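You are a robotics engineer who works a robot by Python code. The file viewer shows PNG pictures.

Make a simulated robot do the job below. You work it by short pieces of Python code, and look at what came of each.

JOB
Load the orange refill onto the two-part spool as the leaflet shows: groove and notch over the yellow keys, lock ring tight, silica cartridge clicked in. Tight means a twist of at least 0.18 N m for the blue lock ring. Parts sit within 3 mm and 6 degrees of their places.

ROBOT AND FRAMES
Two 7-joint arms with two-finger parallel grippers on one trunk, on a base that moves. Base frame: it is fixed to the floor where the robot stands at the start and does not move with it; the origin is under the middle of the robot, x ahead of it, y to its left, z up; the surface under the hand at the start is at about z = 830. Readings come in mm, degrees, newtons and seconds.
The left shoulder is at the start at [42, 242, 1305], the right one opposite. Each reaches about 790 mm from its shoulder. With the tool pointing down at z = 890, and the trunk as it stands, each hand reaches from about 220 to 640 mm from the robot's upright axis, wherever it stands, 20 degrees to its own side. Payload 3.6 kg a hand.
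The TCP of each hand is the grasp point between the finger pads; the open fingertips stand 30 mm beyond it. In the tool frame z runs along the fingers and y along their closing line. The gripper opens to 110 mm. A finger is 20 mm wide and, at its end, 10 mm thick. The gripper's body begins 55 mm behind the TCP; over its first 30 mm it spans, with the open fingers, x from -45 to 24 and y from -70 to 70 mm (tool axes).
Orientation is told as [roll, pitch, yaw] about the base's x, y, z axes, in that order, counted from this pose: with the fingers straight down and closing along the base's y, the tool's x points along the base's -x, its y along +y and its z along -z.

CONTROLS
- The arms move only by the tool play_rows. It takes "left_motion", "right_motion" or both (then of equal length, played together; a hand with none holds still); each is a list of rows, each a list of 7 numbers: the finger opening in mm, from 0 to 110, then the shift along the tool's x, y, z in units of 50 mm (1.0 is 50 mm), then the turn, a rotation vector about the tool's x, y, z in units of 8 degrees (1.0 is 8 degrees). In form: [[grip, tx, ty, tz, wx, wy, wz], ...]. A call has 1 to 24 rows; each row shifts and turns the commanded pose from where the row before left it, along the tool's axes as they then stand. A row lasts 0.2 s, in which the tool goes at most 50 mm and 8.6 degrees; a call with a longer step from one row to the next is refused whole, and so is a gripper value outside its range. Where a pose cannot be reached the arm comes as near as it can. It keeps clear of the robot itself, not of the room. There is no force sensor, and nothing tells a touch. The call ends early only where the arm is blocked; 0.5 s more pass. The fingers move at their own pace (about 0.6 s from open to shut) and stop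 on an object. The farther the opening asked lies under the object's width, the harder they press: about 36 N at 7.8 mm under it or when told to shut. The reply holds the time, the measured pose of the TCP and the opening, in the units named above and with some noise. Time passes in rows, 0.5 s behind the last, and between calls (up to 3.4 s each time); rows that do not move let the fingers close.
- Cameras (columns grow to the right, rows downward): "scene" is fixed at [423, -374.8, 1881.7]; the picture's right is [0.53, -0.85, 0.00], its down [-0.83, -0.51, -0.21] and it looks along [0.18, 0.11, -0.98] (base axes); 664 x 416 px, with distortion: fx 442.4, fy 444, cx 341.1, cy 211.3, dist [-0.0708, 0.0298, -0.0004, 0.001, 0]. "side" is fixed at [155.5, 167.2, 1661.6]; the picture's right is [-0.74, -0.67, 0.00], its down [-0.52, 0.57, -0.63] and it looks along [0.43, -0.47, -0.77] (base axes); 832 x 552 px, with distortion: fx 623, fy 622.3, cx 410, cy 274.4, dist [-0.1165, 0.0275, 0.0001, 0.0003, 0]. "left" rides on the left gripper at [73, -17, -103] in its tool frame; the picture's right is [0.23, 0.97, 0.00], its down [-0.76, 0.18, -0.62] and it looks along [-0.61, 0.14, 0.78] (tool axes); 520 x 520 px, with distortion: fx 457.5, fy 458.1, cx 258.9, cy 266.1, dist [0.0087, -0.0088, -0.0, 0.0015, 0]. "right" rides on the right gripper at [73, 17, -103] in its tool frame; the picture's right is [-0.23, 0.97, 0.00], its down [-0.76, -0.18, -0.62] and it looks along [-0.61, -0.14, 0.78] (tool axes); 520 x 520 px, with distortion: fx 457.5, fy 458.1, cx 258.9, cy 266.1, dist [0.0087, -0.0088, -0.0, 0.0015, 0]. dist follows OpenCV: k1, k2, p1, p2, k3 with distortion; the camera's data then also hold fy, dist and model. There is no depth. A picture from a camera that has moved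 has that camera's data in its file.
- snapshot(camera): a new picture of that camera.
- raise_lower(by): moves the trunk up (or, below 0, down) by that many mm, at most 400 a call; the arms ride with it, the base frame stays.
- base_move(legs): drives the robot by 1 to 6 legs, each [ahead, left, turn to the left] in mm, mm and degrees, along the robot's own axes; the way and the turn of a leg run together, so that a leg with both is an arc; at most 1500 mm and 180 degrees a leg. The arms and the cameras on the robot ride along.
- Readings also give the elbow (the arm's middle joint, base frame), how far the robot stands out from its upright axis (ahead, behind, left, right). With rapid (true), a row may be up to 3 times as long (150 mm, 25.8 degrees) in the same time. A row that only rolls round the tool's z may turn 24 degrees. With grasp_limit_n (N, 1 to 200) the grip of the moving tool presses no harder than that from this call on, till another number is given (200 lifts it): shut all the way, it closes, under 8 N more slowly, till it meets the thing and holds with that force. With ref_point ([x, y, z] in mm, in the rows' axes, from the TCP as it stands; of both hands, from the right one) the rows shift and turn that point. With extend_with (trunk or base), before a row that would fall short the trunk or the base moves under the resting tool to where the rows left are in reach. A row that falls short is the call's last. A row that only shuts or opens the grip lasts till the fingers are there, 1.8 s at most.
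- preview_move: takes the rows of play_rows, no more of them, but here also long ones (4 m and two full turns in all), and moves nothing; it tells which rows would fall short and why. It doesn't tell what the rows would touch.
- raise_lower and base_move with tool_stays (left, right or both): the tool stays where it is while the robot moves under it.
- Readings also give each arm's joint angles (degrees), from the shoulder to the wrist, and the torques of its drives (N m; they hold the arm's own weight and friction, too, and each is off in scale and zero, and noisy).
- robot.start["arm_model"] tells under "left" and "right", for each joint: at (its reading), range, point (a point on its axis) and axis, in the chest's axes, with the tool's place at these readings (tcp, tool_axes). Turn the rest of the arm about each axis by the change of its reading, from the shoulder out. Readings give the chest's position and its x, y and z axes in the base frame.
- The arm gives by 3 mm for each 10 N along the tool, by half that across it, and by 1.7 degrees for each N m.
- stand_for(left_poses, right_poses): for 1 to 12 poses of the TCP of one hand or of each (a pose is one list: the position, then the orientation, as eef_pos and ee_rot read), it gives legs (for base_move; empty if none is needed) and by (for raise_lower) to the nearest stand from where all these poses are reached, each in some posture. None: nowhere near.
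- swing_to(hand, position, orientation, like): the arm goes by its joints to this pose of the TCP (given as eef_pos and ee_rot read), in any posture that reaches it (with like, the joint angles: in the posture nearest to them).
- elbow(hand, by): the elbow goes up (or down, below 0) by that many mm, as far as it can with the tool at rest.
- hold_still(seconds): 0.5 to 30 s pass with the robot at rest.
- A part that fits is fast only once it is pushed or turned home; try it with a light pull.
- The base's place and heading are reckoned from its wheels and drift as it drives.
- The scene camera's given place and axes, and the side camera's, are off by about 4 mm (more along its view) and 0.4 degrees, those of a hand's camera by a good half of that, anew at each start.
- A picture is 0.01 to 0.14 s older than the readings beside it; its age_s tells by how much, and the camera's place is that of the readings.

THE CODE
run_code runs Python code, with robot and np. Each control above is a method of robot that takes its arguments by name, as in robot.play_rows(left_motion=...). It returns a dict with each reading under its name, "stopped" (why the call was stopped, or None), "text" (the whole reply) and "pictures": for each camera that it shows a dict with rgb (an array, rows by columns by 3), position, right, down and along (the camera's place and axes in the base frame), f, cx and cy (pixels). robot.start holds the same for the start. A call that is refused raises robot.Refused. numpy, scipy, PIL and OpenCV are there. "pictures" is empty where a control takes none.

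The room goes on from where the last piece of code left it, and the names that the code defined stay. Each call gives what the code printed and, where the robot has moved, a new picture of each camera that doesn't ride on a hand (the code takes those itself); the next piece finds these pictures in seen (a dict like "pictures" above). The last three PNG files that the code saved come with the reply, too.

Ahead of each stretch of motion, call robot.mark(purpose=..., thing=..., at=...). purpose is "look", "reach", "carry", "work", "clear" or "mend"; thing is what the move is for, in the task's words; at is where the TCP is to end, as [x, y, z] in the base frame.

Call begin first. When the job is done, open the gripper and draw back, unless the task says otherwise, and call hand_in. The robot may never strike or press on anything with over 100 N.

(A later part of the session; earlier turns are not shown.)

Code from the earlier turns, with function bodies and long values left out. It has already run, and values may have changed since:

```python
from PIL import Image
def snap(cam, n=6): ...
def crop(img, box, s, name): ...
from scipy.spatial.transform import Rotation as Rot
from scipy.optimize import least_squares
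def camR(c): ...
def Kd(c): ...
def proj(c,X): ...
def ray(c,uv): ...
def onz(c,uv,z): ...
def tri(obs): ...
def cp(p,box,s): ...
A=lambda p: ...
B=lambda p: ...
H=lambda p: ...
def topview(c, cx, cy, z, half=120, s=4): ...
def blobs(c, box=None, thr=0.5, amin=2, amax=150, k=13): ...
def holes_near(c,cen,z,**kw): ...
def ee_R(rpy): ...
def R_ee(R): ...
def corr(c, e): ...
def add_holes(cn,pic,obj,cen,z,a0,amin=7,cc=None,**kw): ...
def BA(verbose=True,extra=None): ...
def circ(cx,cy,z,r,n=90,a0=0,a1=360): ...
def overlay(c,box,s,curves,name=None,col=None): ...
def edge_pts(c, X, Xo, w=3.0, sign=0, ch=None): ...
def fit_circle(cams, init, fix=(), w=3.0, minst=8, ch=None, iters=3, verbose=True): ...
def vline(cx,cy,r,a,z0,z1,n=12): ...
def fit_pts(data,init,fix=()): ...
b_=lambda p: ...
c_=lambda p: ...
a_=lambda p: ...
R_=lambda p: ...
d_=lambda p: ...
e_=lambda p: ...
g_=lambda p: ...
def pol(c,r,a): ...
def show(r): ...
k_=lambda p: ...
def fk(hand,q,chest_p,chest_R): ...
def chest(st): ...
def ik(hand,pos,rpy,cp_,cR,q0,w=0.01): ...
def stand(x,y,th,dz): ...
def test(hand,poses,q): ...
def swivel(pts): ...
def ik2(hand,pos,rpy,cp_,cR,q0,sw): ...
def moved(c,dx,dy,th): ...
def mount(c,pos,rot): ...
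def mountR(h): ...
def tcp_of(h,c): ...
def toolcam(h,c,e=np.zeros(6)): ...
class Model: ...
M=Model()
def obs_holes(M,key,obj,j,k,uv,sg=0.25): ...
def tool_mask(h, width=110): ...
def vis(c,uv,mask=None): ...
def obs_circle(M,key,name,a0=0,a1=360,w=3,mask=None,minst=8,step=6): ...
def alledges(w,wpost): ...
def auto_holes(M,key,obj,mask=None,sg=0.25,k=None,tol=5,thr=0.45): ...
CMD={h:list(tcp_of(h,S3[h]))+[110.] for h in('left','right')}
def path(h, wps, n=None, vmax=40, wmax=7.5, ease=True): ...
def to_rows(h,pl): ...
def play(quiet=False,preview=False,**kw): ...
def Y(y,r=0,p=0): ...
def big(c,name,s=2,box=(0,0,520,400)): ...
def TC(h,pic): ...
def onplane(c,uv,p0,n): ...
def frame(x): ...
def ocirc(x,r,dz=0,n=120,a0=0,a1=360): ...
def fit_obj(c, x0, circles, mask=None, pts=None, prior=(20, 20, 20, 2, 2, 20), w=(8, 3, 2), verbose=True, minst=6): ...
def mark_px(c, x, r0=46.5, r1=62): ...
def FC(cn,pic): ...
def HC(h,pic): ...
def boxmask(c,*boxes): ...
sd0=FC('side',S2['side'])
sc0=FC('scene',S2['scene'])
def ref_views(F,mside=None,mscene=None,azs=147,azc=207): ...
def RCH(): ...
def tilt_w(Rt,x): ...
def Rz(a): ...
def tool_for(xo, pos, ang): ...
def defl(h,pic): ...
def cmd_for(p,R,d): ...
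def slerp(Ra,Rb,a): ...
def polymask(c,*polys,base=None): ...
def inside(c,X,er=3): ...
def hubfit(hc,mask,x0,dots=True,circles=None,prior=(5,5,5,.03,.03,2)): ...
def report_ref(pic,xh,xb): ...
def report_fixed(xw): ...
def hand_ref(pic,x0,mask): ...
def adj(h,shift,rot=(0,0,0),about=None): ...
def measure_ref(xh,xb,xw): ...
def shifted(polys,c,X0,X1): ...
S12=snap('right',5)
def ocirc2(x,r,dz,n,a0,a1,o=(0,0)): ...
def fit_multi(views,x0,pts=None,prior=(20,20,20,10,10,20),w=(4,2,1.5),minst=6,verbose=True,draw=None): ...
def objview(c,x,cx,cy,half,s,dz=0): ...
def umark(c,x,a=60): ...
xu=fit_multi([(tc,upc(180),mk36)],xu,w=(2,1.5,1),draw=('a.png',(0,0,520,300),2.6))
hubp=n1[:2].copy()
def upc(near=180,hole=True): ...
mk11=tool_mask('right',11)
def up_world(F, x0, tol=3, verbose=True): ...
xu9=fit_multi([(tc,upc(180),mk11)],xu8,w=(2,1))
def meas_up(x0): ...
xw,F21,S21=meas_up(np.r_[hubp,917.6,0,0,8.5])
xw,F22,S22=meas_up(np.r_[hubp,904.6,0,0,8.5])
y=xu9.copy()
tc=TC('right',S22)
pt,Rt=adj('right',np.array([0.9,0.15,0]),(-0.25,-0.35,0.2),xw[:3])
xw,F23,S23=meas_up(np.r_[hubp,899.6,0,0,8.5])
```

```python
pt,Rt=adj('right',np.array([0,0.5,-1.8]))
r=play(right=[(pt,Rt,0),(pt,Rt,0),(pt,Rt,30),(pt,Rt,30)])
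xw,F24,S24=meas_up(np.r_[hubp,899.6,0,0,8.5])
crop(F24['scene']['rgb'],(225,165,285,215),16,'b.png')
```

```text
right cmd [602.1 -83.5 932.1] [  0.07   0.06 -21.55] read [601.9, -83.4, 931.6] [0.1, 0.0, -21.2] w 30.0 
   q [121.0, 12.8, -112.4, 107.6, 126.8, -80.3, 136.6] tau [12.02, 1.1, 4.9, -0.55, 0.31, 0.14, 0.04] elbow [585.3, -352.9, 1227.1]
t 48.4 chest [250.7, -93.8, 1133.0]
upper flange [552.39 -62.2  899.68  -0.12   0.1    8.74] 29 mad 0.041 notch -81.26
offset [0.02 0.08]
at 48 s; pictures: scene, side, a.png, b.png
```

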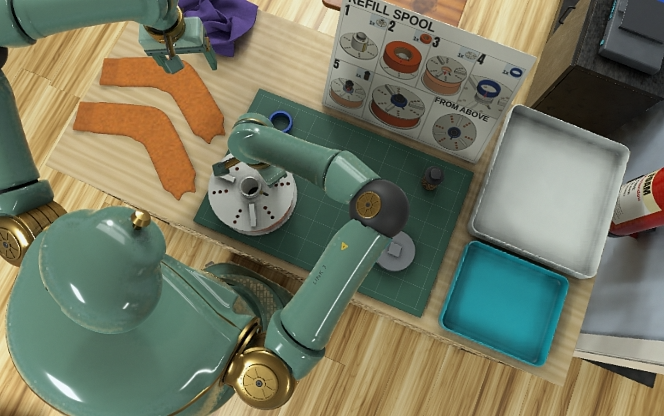

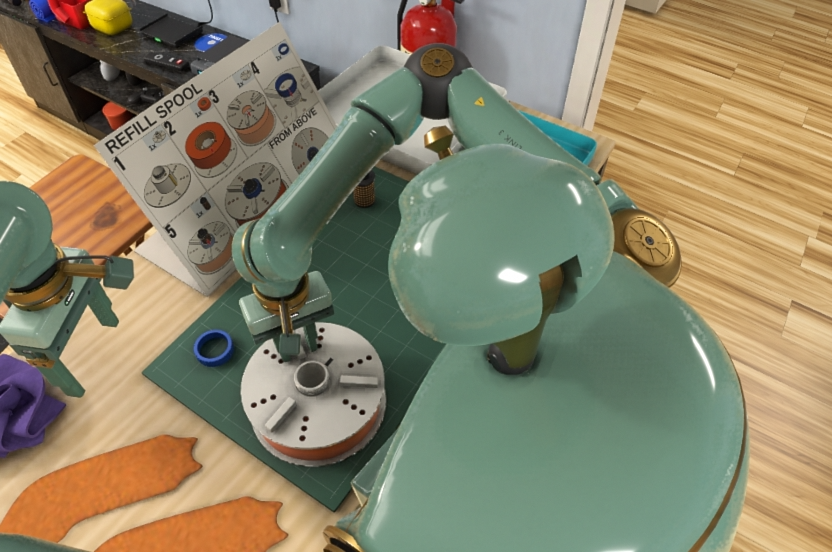

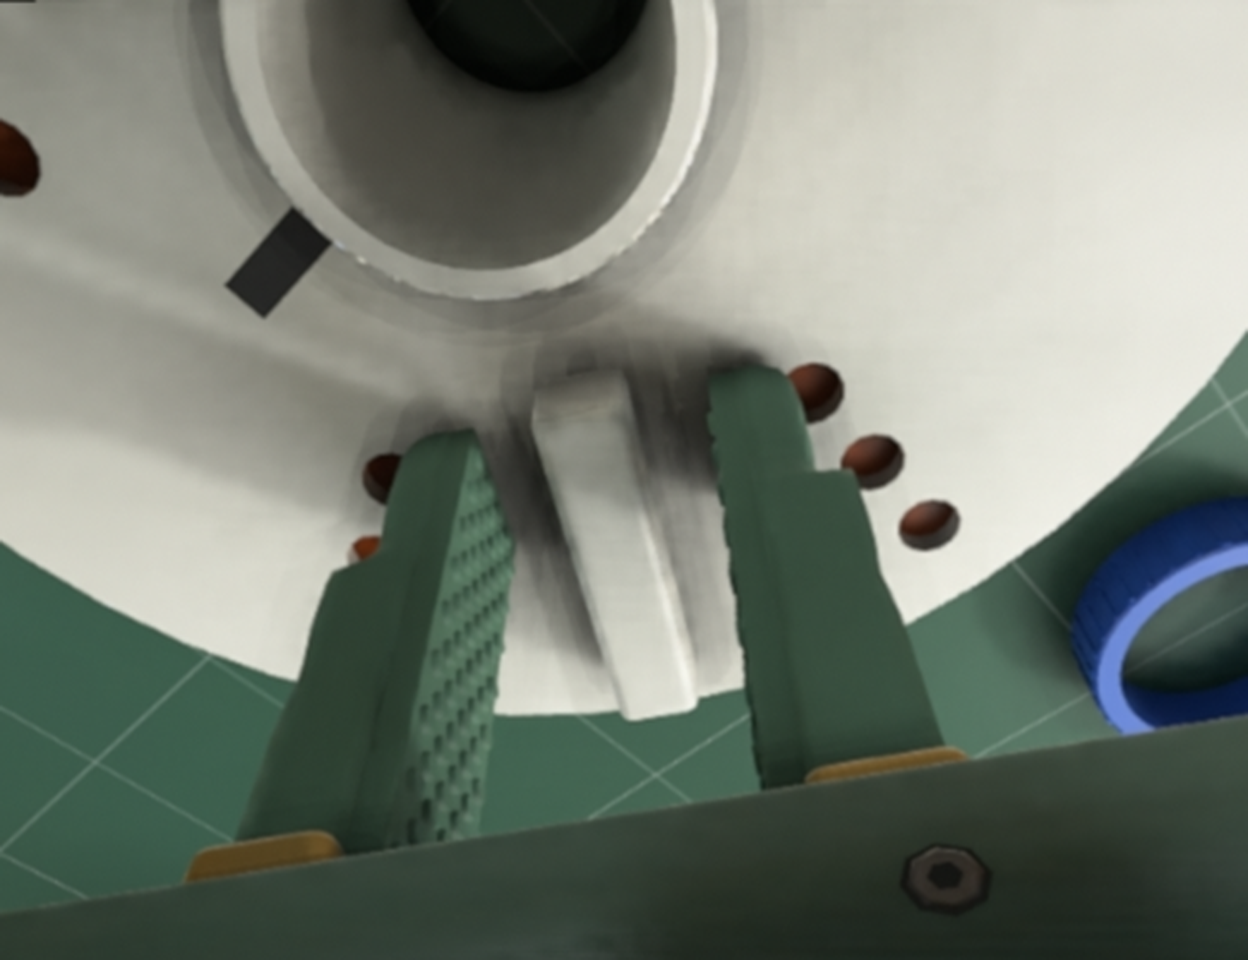

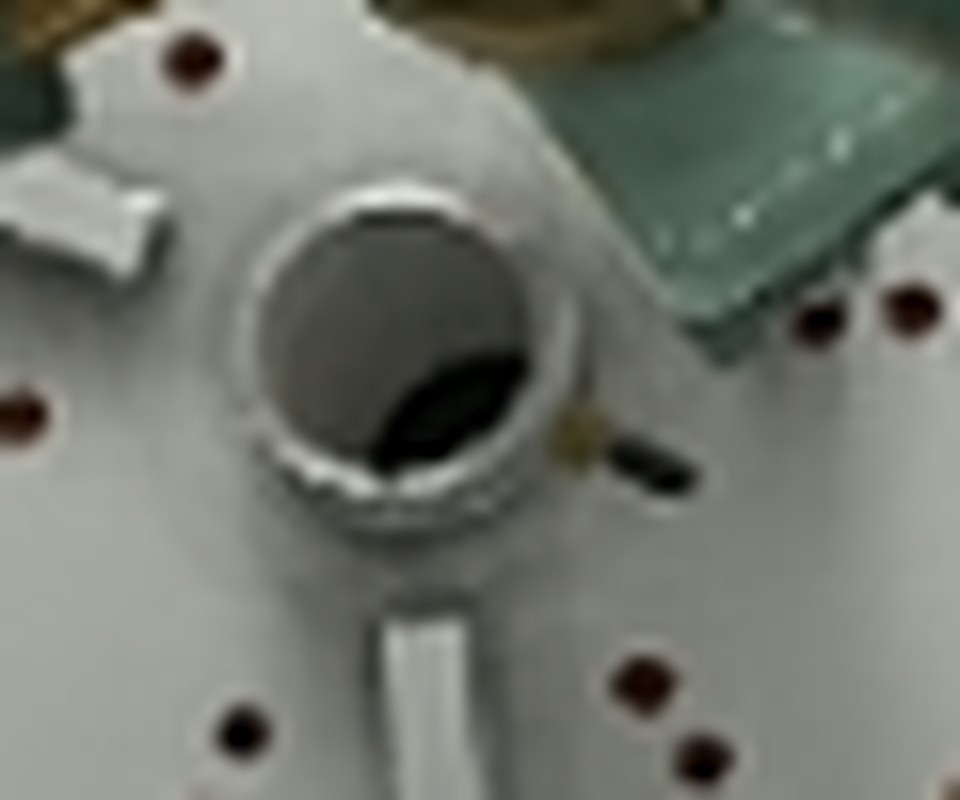

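```python
tc=TC('right',S24); mk30=tool_mask('right',30)
x24=fit_multi([(tc,upc(180,False),mk30)],xu9,w=(3,2,1))
def objcam(c,x):
    p,R=frame(x); d=dict(c); d['position']=R.T@(c['position']-p)
    for k in('right','down','along'): d[k]=R.T@c[k]
    return d
o24=objcam(tc,x24); o12=objcam(TC('right',S12),xu)
print(onplane(o24,cp([(540,381),(622,370)],(0,0),2.4),[0,0,0],[0,0,1]))
print(onplane(o24,cp([(533,425),(626,720)],(0,0),2.4),[0,6,0],[0,1,0]))
print(onplane(o24,cp([(630,405),(696,706)],(0,0),2.4),[0,-6,0],[0,1,0]))
crop(S24['rgb'],(195,135,315,315),7,'a.png')
sdv=F24['side']; xo=np.r_[xw[:5],xw[5]-30]
def ribbox(r0,r1,h,a): 
    out=[]
    for z in(0,h):
        for (ra,ya),(rb,yb) in(((r0,-6),(r1,-6)),((r1,-6),(r1,6)),((r1,6),(r0,6)),((r0,6),(r0,-6))):
            out+= [[ra+(rb-ra)*t,ya+(yb-ya)*t,z] for t in np.linspace(0,1,8)]
    return np.array(out)@Rz(a).T+xw[:3]
overlay(sdv,(255,360,390,440),10,[ribbox(42,90,12,xo[5]+120),ribbox(42,90,12,xo[5]+240)],'b.png');
```

```text
fit [ 53.16  -0.79  32.5   -0.01   0.34 179.84] mad 0.084 [87, 4, 5, 5, 5] sd [0.26 0.21 0.16 0.16 0.13 0.12]
[[40.457  5.24   0.   ]
 [41.398 -5.57   0.   ]]
[[41.819  6.    -9.234]
 [94.002  6.    -8.876]]
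[[ 44.037  -6.     -4.952]
 [ 86.35   -6.    -16.824]]
at 48 s; pictures: a.png, b.png
```

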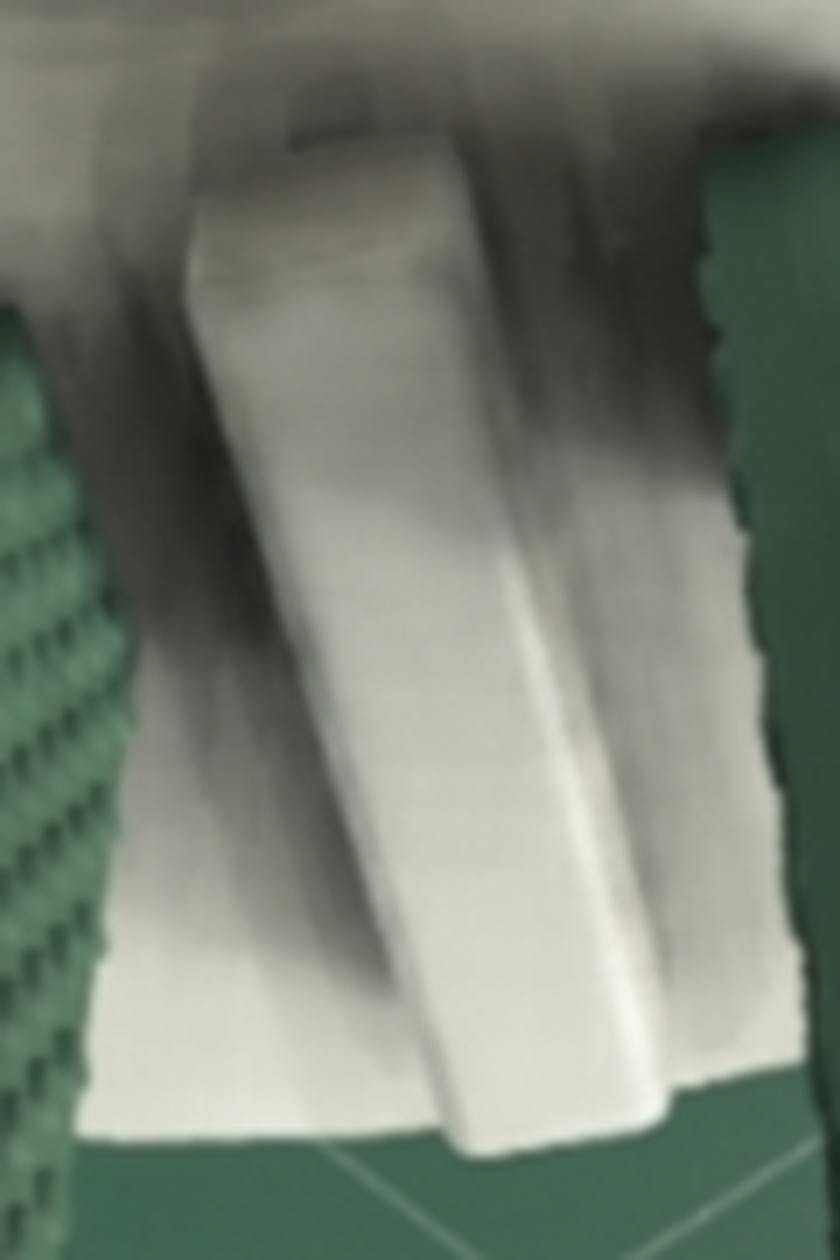

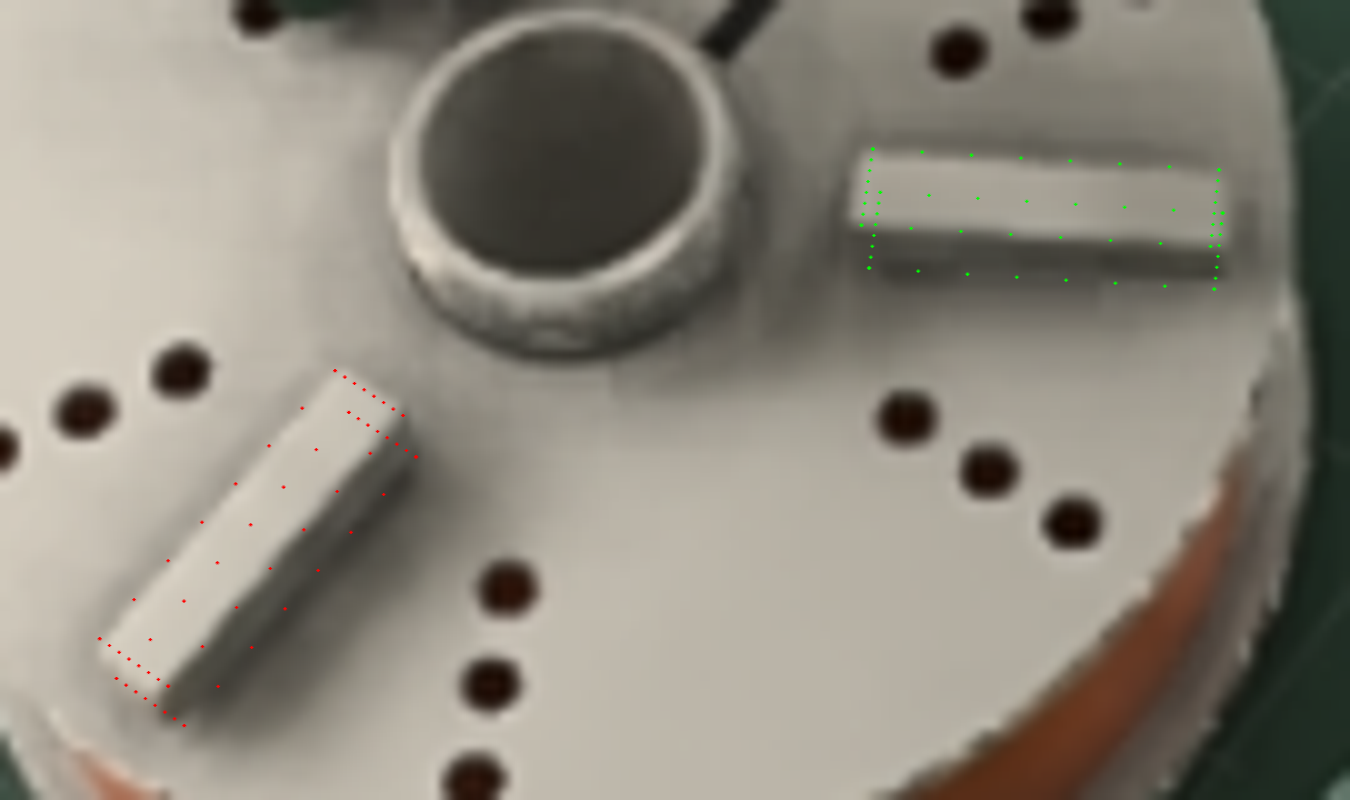

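```python
cart=tri([(sc0,A((1181,412))),(sd0,e_((438,222)))])[0]; print(cart)
ring=M.v['ring'].copy(); gl=ring+[0,0,30-5.5]
p0,R0,_=CMD['right']
pr=path('right',[(p0+[4,-6,30],Y(-21),32),(np.array([700,-250,990.]),Y(-15),50),(np.r_[cart[:2],985],Y(-10),50)],vmax=42)
pl=path('left',[(gl+[-10,22,105],Y(37),78),(gl+[0,0,32],Y(38),78)],n=len(pr)-3); pl=[tuple(CMD['left'])]*3+pl
print(len(pr)); play(preview=True,left=pl,right=pr)
robot.mark(purpose='clear',thing='upper spool flange',at=(p0+[4,-6,30]).tolist())
robot.mark(purpose='reach',thing='blue lock ring',at=gl.tolist())
r=play(left=pl,right=pr); print(r['text'])
L1=snap('left',5); R1=snap('right',5); big(L1,'a.png',2.4); big(R1,'b.png',2.4)
F25={c:FC(c,snap(c,8)) for c in('scene','side')}
```

```text
[ 803.372 -408.062  913.404]
13
every row is in reach
left cmd [738.8 -12.2 907.7] [ 0.  0. 38.] read [738.7, -15.7, 910.2] [0.2, 0.4, 38.0] w 78.3 
   q [113.1, 9.0, -115.2, 73.4, 133.7, -85.3, 117.2] tau [18.21, 3.21, 8.56, -1.37, -0.01, 0.36, -0.17] elbow [556.0, 194.1, 1182.8]
right cmd [ 803.4 -408.1  985. ] [  0.   0. -10.] read [803.1, -408.6, 983.6] [-0.1, 0.0, -9.6] w 49.8 
   q [116.3, 45.1, -107.7, 70.7, 135.3, -105.3, 70.7] tau [14.53, -1.91, 5.73, -1.05, 0.03, 0.08, 0.01] elbow [534.3, -518.1, 1182.7]
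t 51.6 chest [250.9, -94.1, 1133.0]
t: 51.6
left_eef_pos: [738.7, -15.7, 910.2]
left_ee_rot: [0.2, 0.4, 38.0]
left_width: 78.3
left_joint angles: [113.1, 9.0, -115.2, 73.4, 133.7, -85.3, 117.2]
left_joint torques: [18.21, 3.21, 8.56, -1.37, -0.01, 0.36, -0.17]
left_elbow: [556.0, 194.1, 1182.8]
right_eef_pos: [803.1, -408.6, 983.6]
right_ee_rot: [-0.1, 0.0, -9.6]
right_width: 49.8
right_joint angles: [116.3, 45.1, -107.7, 70.7, 135.3, -105.3, 70.7]
right_joint torques: [14.53, -1.91, 5.73, -1.05, 0.03, 0.08, 0.01]
right_elbow: [534.3, -518.1, 1182.7]
left joints allow a turn about the tool's z of: [320.0, -70.0]
right joints allow a turn about the tool's z of: [120.0, -270.0]
trunk travel left (down, up): [-248.0, 515.0]
robot x, y, heading: [182.1, -98.8, 4.3]
stands out: [660.0, 315.0, 340.0, 513.0]
chest position: [250.9, -94.1, 1133.0]
chest axes: [[0.9773, 0.0717, -0.1992], [-0.0732, 0.9973, 0.0002], [0.1986, 0.0144, 0.98]]
at 52 s; pictures: scene, side, a.png, b.png
```

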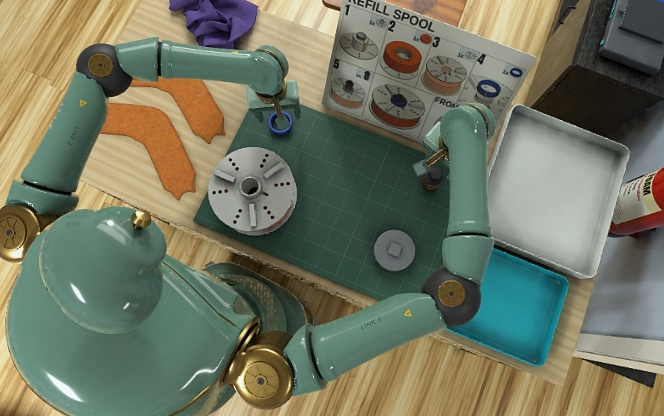

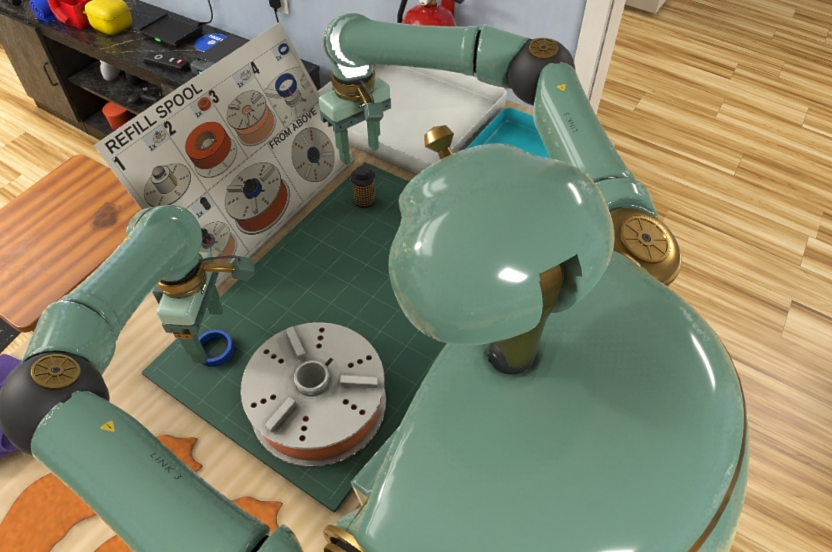

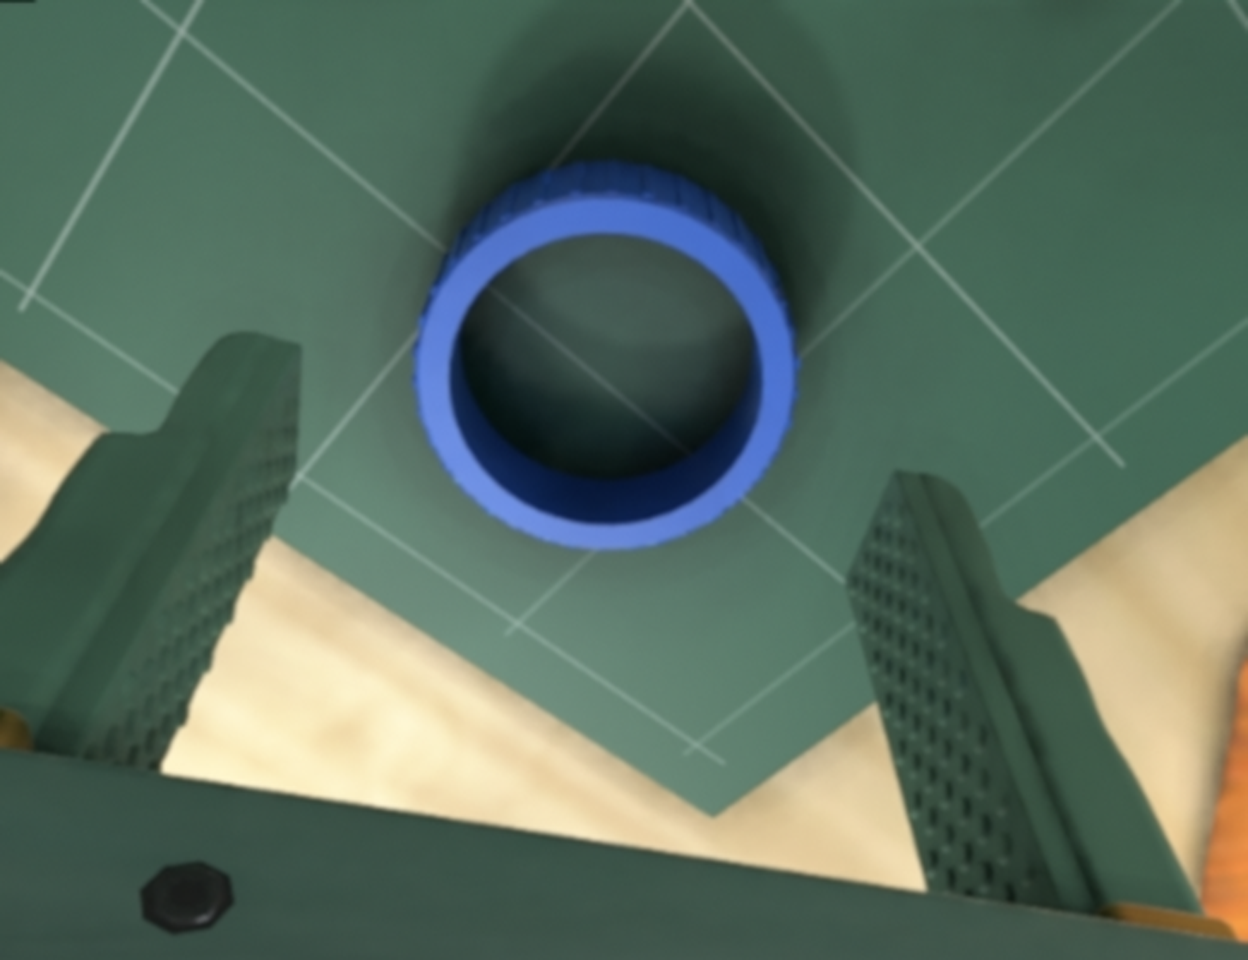

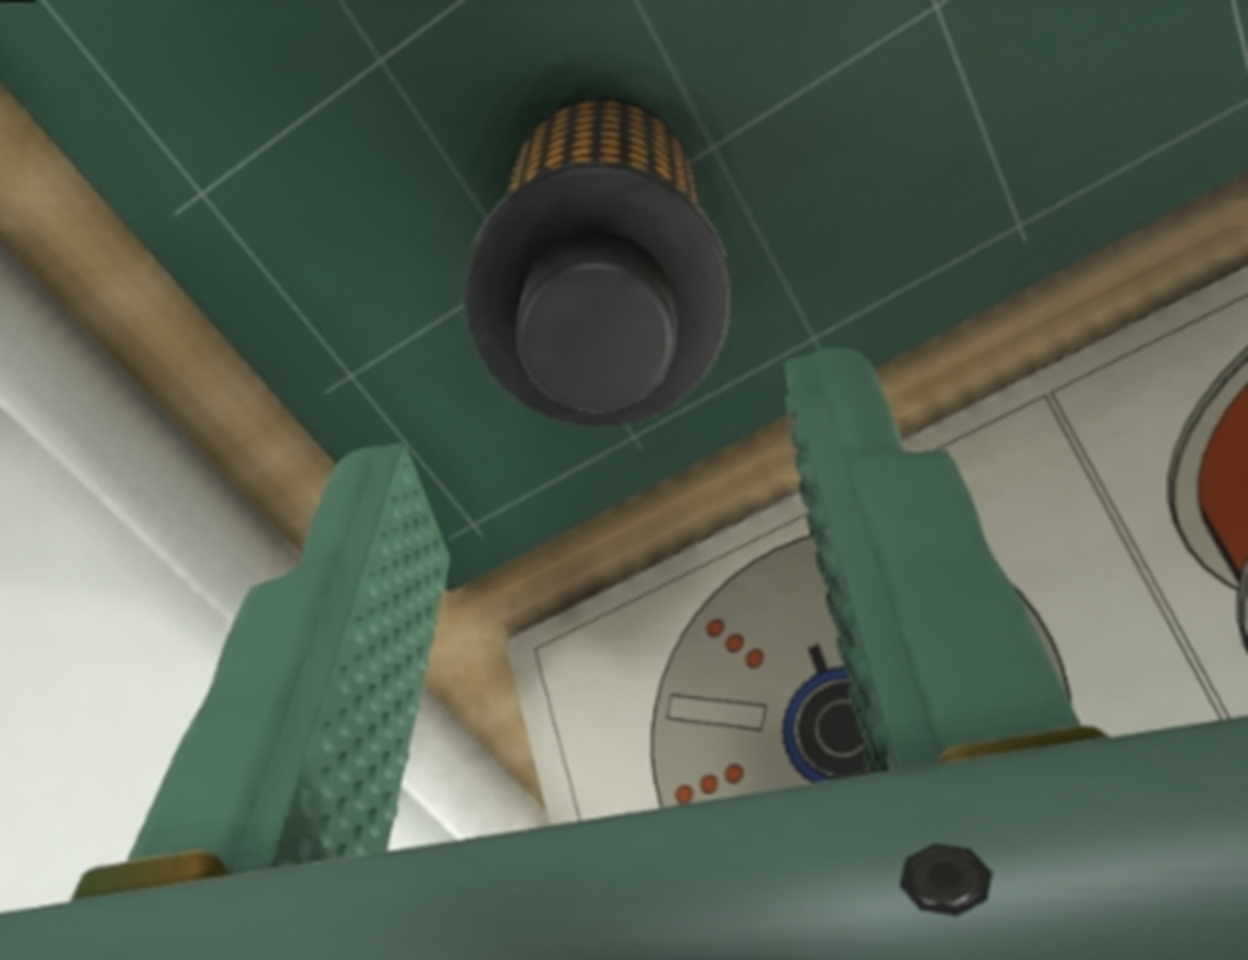

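```python
def RING(hh=15.5): return [(23.9,0,(.5,.5,.7),0,360),(29.3,0,(-.4,-.4,-.8),0,360),(23.9,hh,(0,-1,.6),130,230)]
tc=TC('left',L1); mkL=tool_mask('left',78)
p,R=tcp_of('left',L1); x0=np.r_[R.T@(ring-p),0,0,0]; print(p,R_ee(R),x0)
xg=fit_multi([(tc,RING()[:2],mkL)],x0,prior=(10,10,10,.15,.15,.02),w=(6,3,1.5),draw=('a.png',(150,50,360,250),6))
print(p+R@xg[:3])
for r_,ch,a0,a1 in((23.9,(0,-1,.8),140,230),(29.5,(0,1,-1),-50,30)):
    uv,stg=edge_pts(tc,ocirc(xg,r_,15.5,30,a0,a1),ocirc(xg,r_+2,15.5,30,a0,a1),4,ch=ch); uv=uv[stg>2]
    s=least_squares(lambda z:np.hypot(*(onplane(tc,uv,[0,0,z[0]],[0,0,1])[:,:2]-xg[:2]).T)-r_,[xg[2]+15],loss='cauchy',f_scale=.2); print('height',s.x-xg[2],len(uv))
for r_,ch in((23.9,(.5,.5,.7)),(29.3,(-.4,-.4,-.8))):
    uv,stg=edge_pts(tc,ocirc(xg,r_,0,90),ocirc(xg,r_+2,0,90),3,ch=ch); print(np.median(np.hypot(*(onplane(tc,uv,xg[:3],[0,0,1])[:,:2]-xg[:2]).T)))
```

```text
[738.34  -14.255 908.562] [ 0.34   0.347 38.108] [-1.981  0.929 57.309  0.     0.     0.   ]
fit [-1.16  1.39 56.66  0.1  -0.02  0.  ] mad 0.285 [98, 120] sd [0.07 0.04 0.16 0.21 0.12 0.02]
[737.914 -12.393 851.901]
height [14.576] 30
height [17.538] 30
24.237601477739688
29.230324610699142
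at 52 s; pictures: a.png
```

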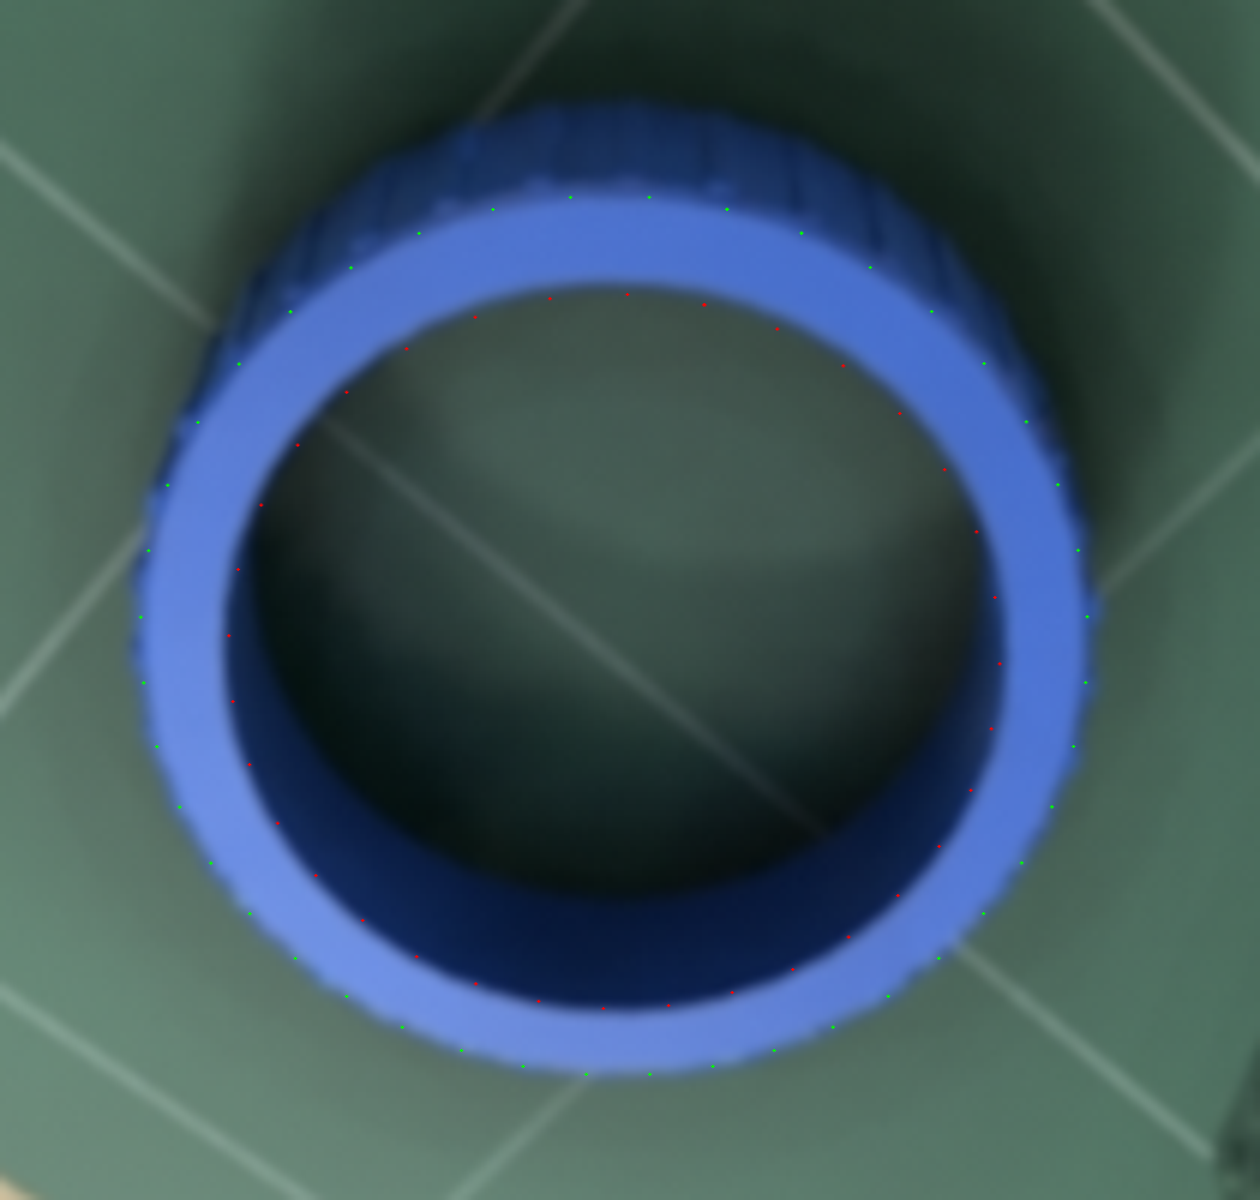

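```python
def RING(hh=16): return [(24.3,0,(.5,.5,.7),0,360),(29.3,0,(-.4,-.4,-.8),0,360)]
xg=fit_multi([(tc,RING(),mkL)],xg,prior=(10,10,10,.15,.15,.02),w=(3,1.5))
p,R,_=CMD['left']; Rg=Rot.from_rotvec(np.radians([-.1,-.3,0])).as_matrix()@R
pg=p+R@(xg[:3]-[0,0,24.0])
r=play(left=path('left',[(pg+[0,0,10],Rg,72),(pg,Rg,72)],vmax=11))
L2=snap('left',4); tc=TC('left',L2)
xg2=fit_multi([(tc,RING(),tool_mask('left',72))],[0,0,24.5,0,0,0],prior=(10,10,10,.15,.15,.02),w=(6,3,1.5),draw=('a.png',(60,50,460,350),3)); p,R=tcp_of('left',L2); print(p,R_ee(R),p+R@xg2[:3])
```

```text
fit [-1.24  1.44 57.16  0.18 -0.34 -0.  ] mad 0.114 [99, 119] sd [0.07 0.03 0.15 0.16 0.22 0.02]
left cmd [738.9 -10.3 874.6] [-0.26 -0.17 38.  ] read [738.7, -13.0, 874.8] [-0.3, 0.1, 37.9] w 72.0 
   q [109.4, 9.1, -116.1, 73.2, 128.9, -81.3, 116.4] tau [17.55, 2.25, 8.7, -1.43, 0.02, 0.27, -0.24] elbow [560.4, 196.3, 1160.9]
t 53.1 chest [251.0, -94.2, 1133.0]
fit [ 0.21 -0.28 22.57 -0.06 -0.05  0.  ] mad 0.168 [120, 145] sd [0.08 0.03 0.12 0.13 0.13 0.02]
[739.681 -12.646 871.991] [-0.264  0.026 37.996] [739.747 -13.081 849.427]
at 53 s; pictures: scene, side, a.png
```

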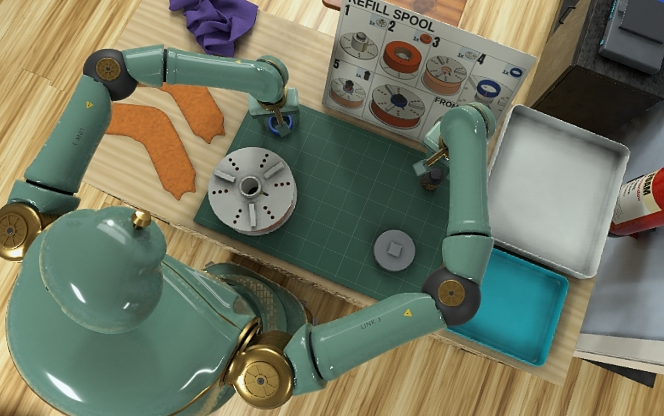

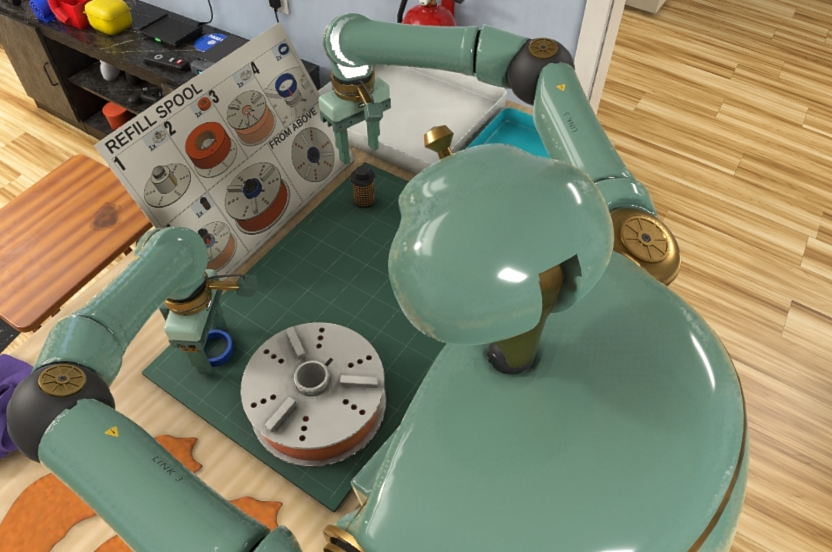

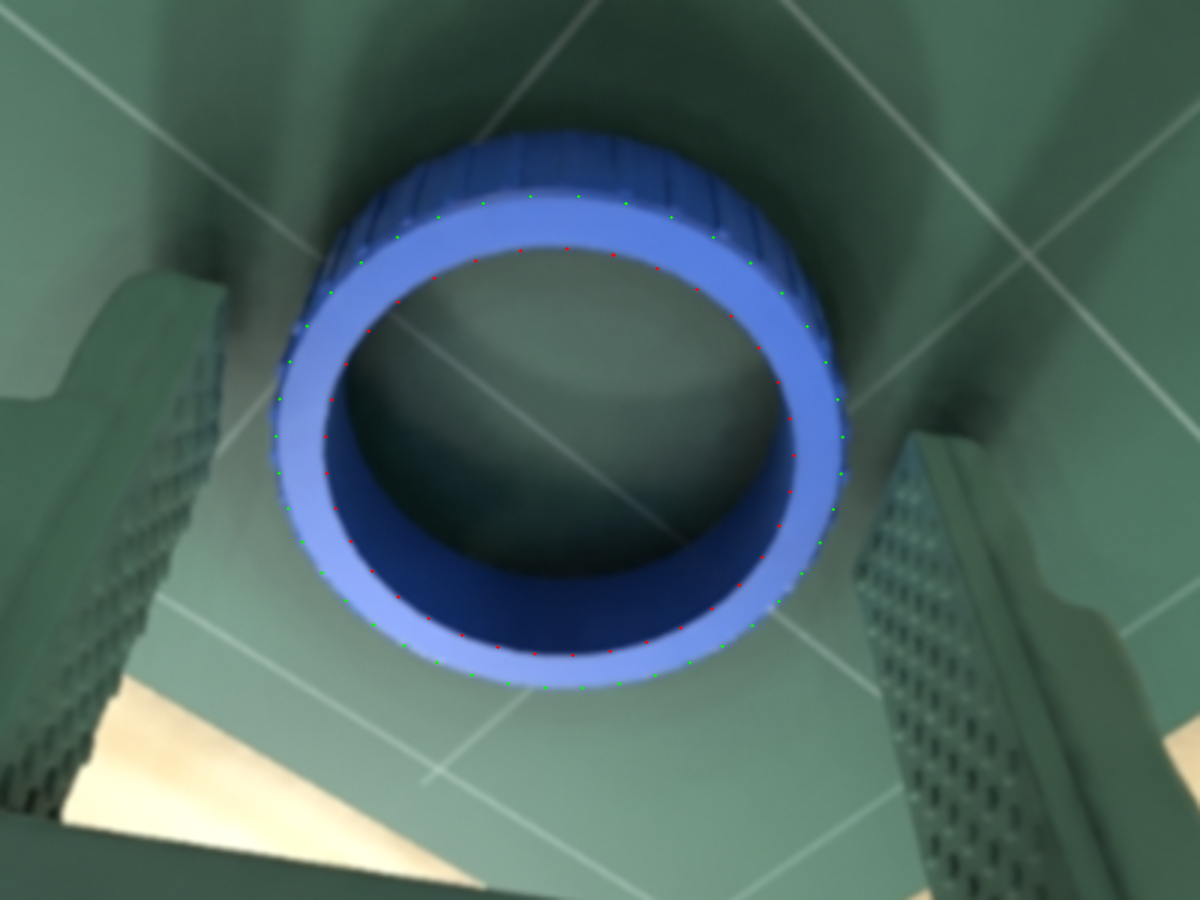

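```python
p,R,_=CMD['left']; p1=p+R@np.array([0,-0.2,-0.9])
r=play(left=[(p1,R,0)]*4)
assert 55<r['left_width']<62
robot.mark(purpose='carry',thing='blue lock ring',at=[*map(float,hubp),956.0])
r=play(left=[(p1+[0,0,z],R,0) for z in(4,14,30)])
L3=snap('left',4); tc=TC('left',L3); mk60=tool_mask('left',60)
xg3=fit_multi([(tc,RING(),mk60)],[0,0,23.5,0,0,0],prior=(10,10,10,3,3,.02),w=(6,3,1.5),draw=('a.png',(60,50,460,350),3))
cPn,cRn=chest(r); ql=np.array(r['left_joint angles']); sw=swivel(fk('left',ql,cPn,cRn)[2]); print(sw)
for s_ in(sw-15,sw,sw+15): print(ik2('left',np.array([*hubp,961]),[0,0,0],cPn,cRn,ql,s_))
```

```text
left cmd [739.1 -10.5 875.5] [-0.26 -0.17 38.  ] read [738.9, -13.2, 875.4] [-0.2, 0.2, 37.9] w 57.8 
   q [109.4, 8.9, -116.0, 72.8, 129.2, -81.7, 116.4] tau [18.21, 1.82, 8.93, -0.67, 0.02, 0.26, -0.15] elbow [560.6, 196.4, 1162.1]
t 54.8 chest [251.0, -94.1, 1133.0]
left cmd [739.1 -10.5 905.5] [-0.26 -0.17 38.  ] read [739.1, -12.9, 906.6] [-0.2, 0.2, 37.9] w 57.8 
   q [112.7, 9.7, -114.8, 74.3, 132.4, -84.8, 117.5] tau [18.27, 1.99, 8.63, -1.53, 0.12, 0.17, -0.2] elbow [559.7, 195.9, 1176.2]
t 55.9 chest [251.1, -94.1, 1133.0]
fit [ 1.2  -0.02 22.31 -0.24  0.56 -0.  ] mad 0.139 [121, 110] sd [0.08 0.04 0.14 0.19 0.18 0.02]
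115.01051324269861
(array([111.994,  15.429, -95.834, 116.187, 128.482, -99.689, 126.221]), np.float64(2.435841161150449e-12))
(array([ 124.383,   12.94 , -107.535,  116.187,  129.578,  -82.977,  116.666]), np.float64(2.916692433695561e-11))
(array([ 135.873,    8.152, -118.299,  116.188,  133.78 ,  -67.716,  106.239]), np.float64(1.9945459094950973e-13))
at 56 s; pictures: scene, side, a.png
```

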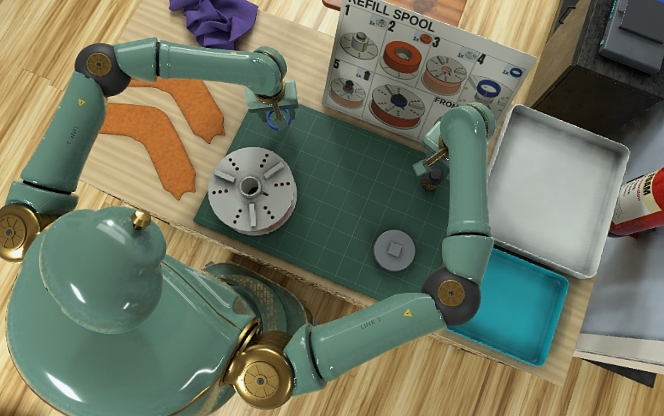

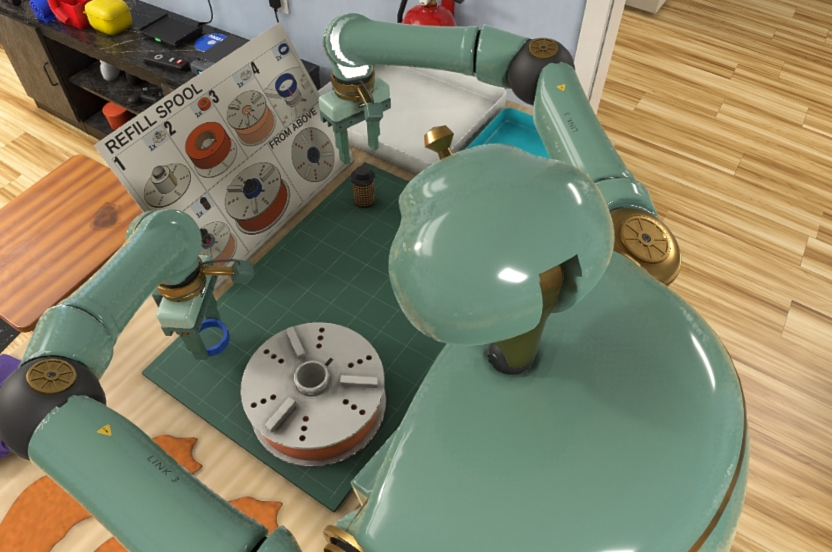

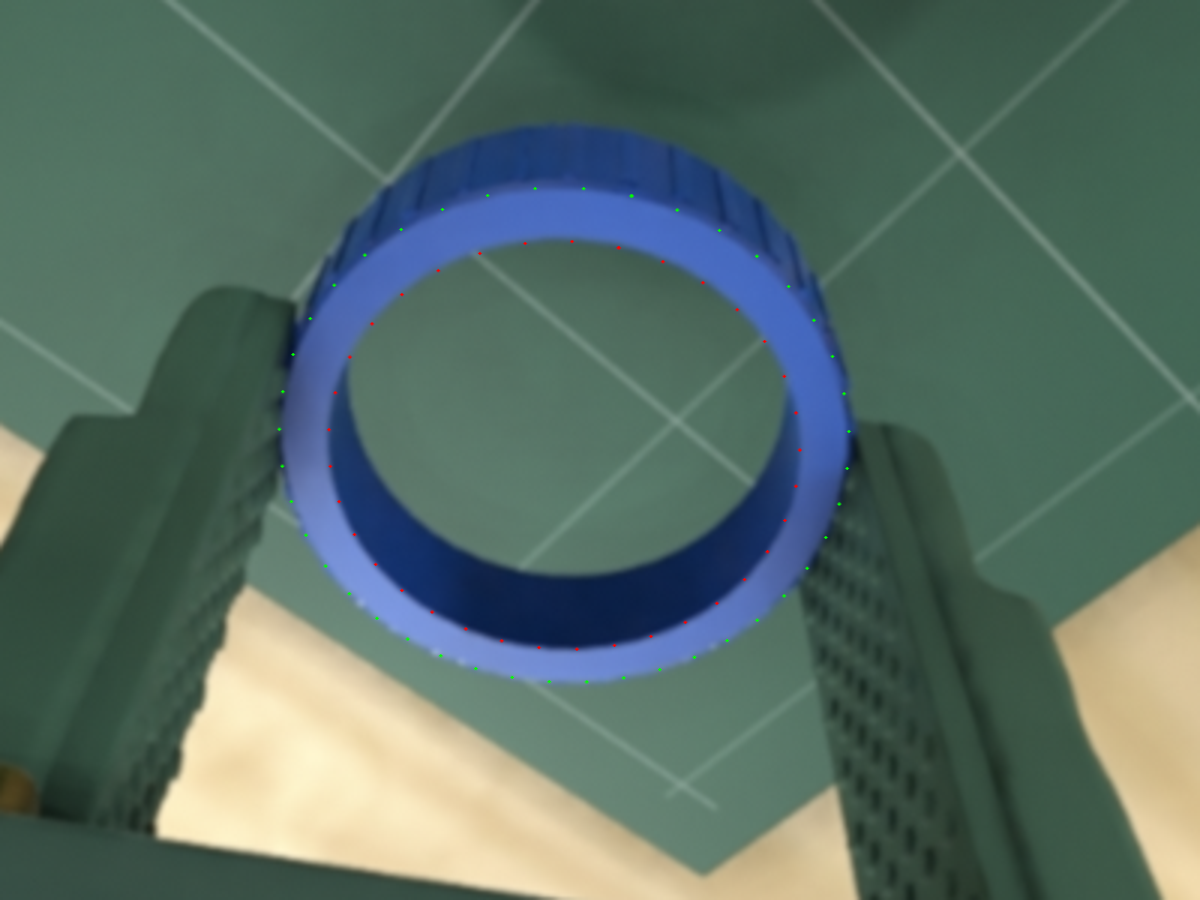

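```python
p0,R0,_=CMD['left']; off=np.array([0.0,-2.4,0.2])  # reading minus command
Rt=Rot.from_euler('xyz',[-.1,-.3,38.7],degrees=True).as_matrix()@np.diag([-1.,1,-1])
pt=np.array([*hubp,916.4+6+16+23])-Y(38.7)@np.array([0.8,0,0])-off
w1=p0+(pt-p0)*.2; w1[2]=958; w2=p0+(pt-p0)*.65; w2[2]=971
pl=path('left',[(w1,R0,0),(w2,Rt,0),(pt,Rt,0)],vmax=32); print(len(pl)); play(preview=True,left=pl)
r=play(left=pl); print([l for l in r['text'].split('\n') if 'allow' in l])
L4=snap('left',5); big(L4,'a.png',2.4); F26={c:FC(c,snap(c,8)) for c in('scene','side')}
crop(F26['side']['rgb'],(225,290,400,480),6,'b.png'); crop(F26['scene']['rgb'],(190,130,315,250),8,'c.png')
```

```text
9
every row is in reach
left cmd [553.  -59.4 961.2] [-0.1 -0.3 38.7] read [551.7, -60.0, 964.7] [0.0, 0.0, 38.6] w 57.8 
   q [132.3, 10.3, -114.2, 116.3, 132.6, -73.4, 148.7] tau [12.37, 4.4, 8.51, -1.37, 0.1, 0.16, -0.2] elbow [522.6, 196.8, 1276.9]
t 58.1 chest [250.5, -93.7, 1134.1]
["left joints allow a turn about the tool's z of: [360.0, -60.0]"]
at 58 s; pictures: scene, side, a.png, b.png, c.png
```

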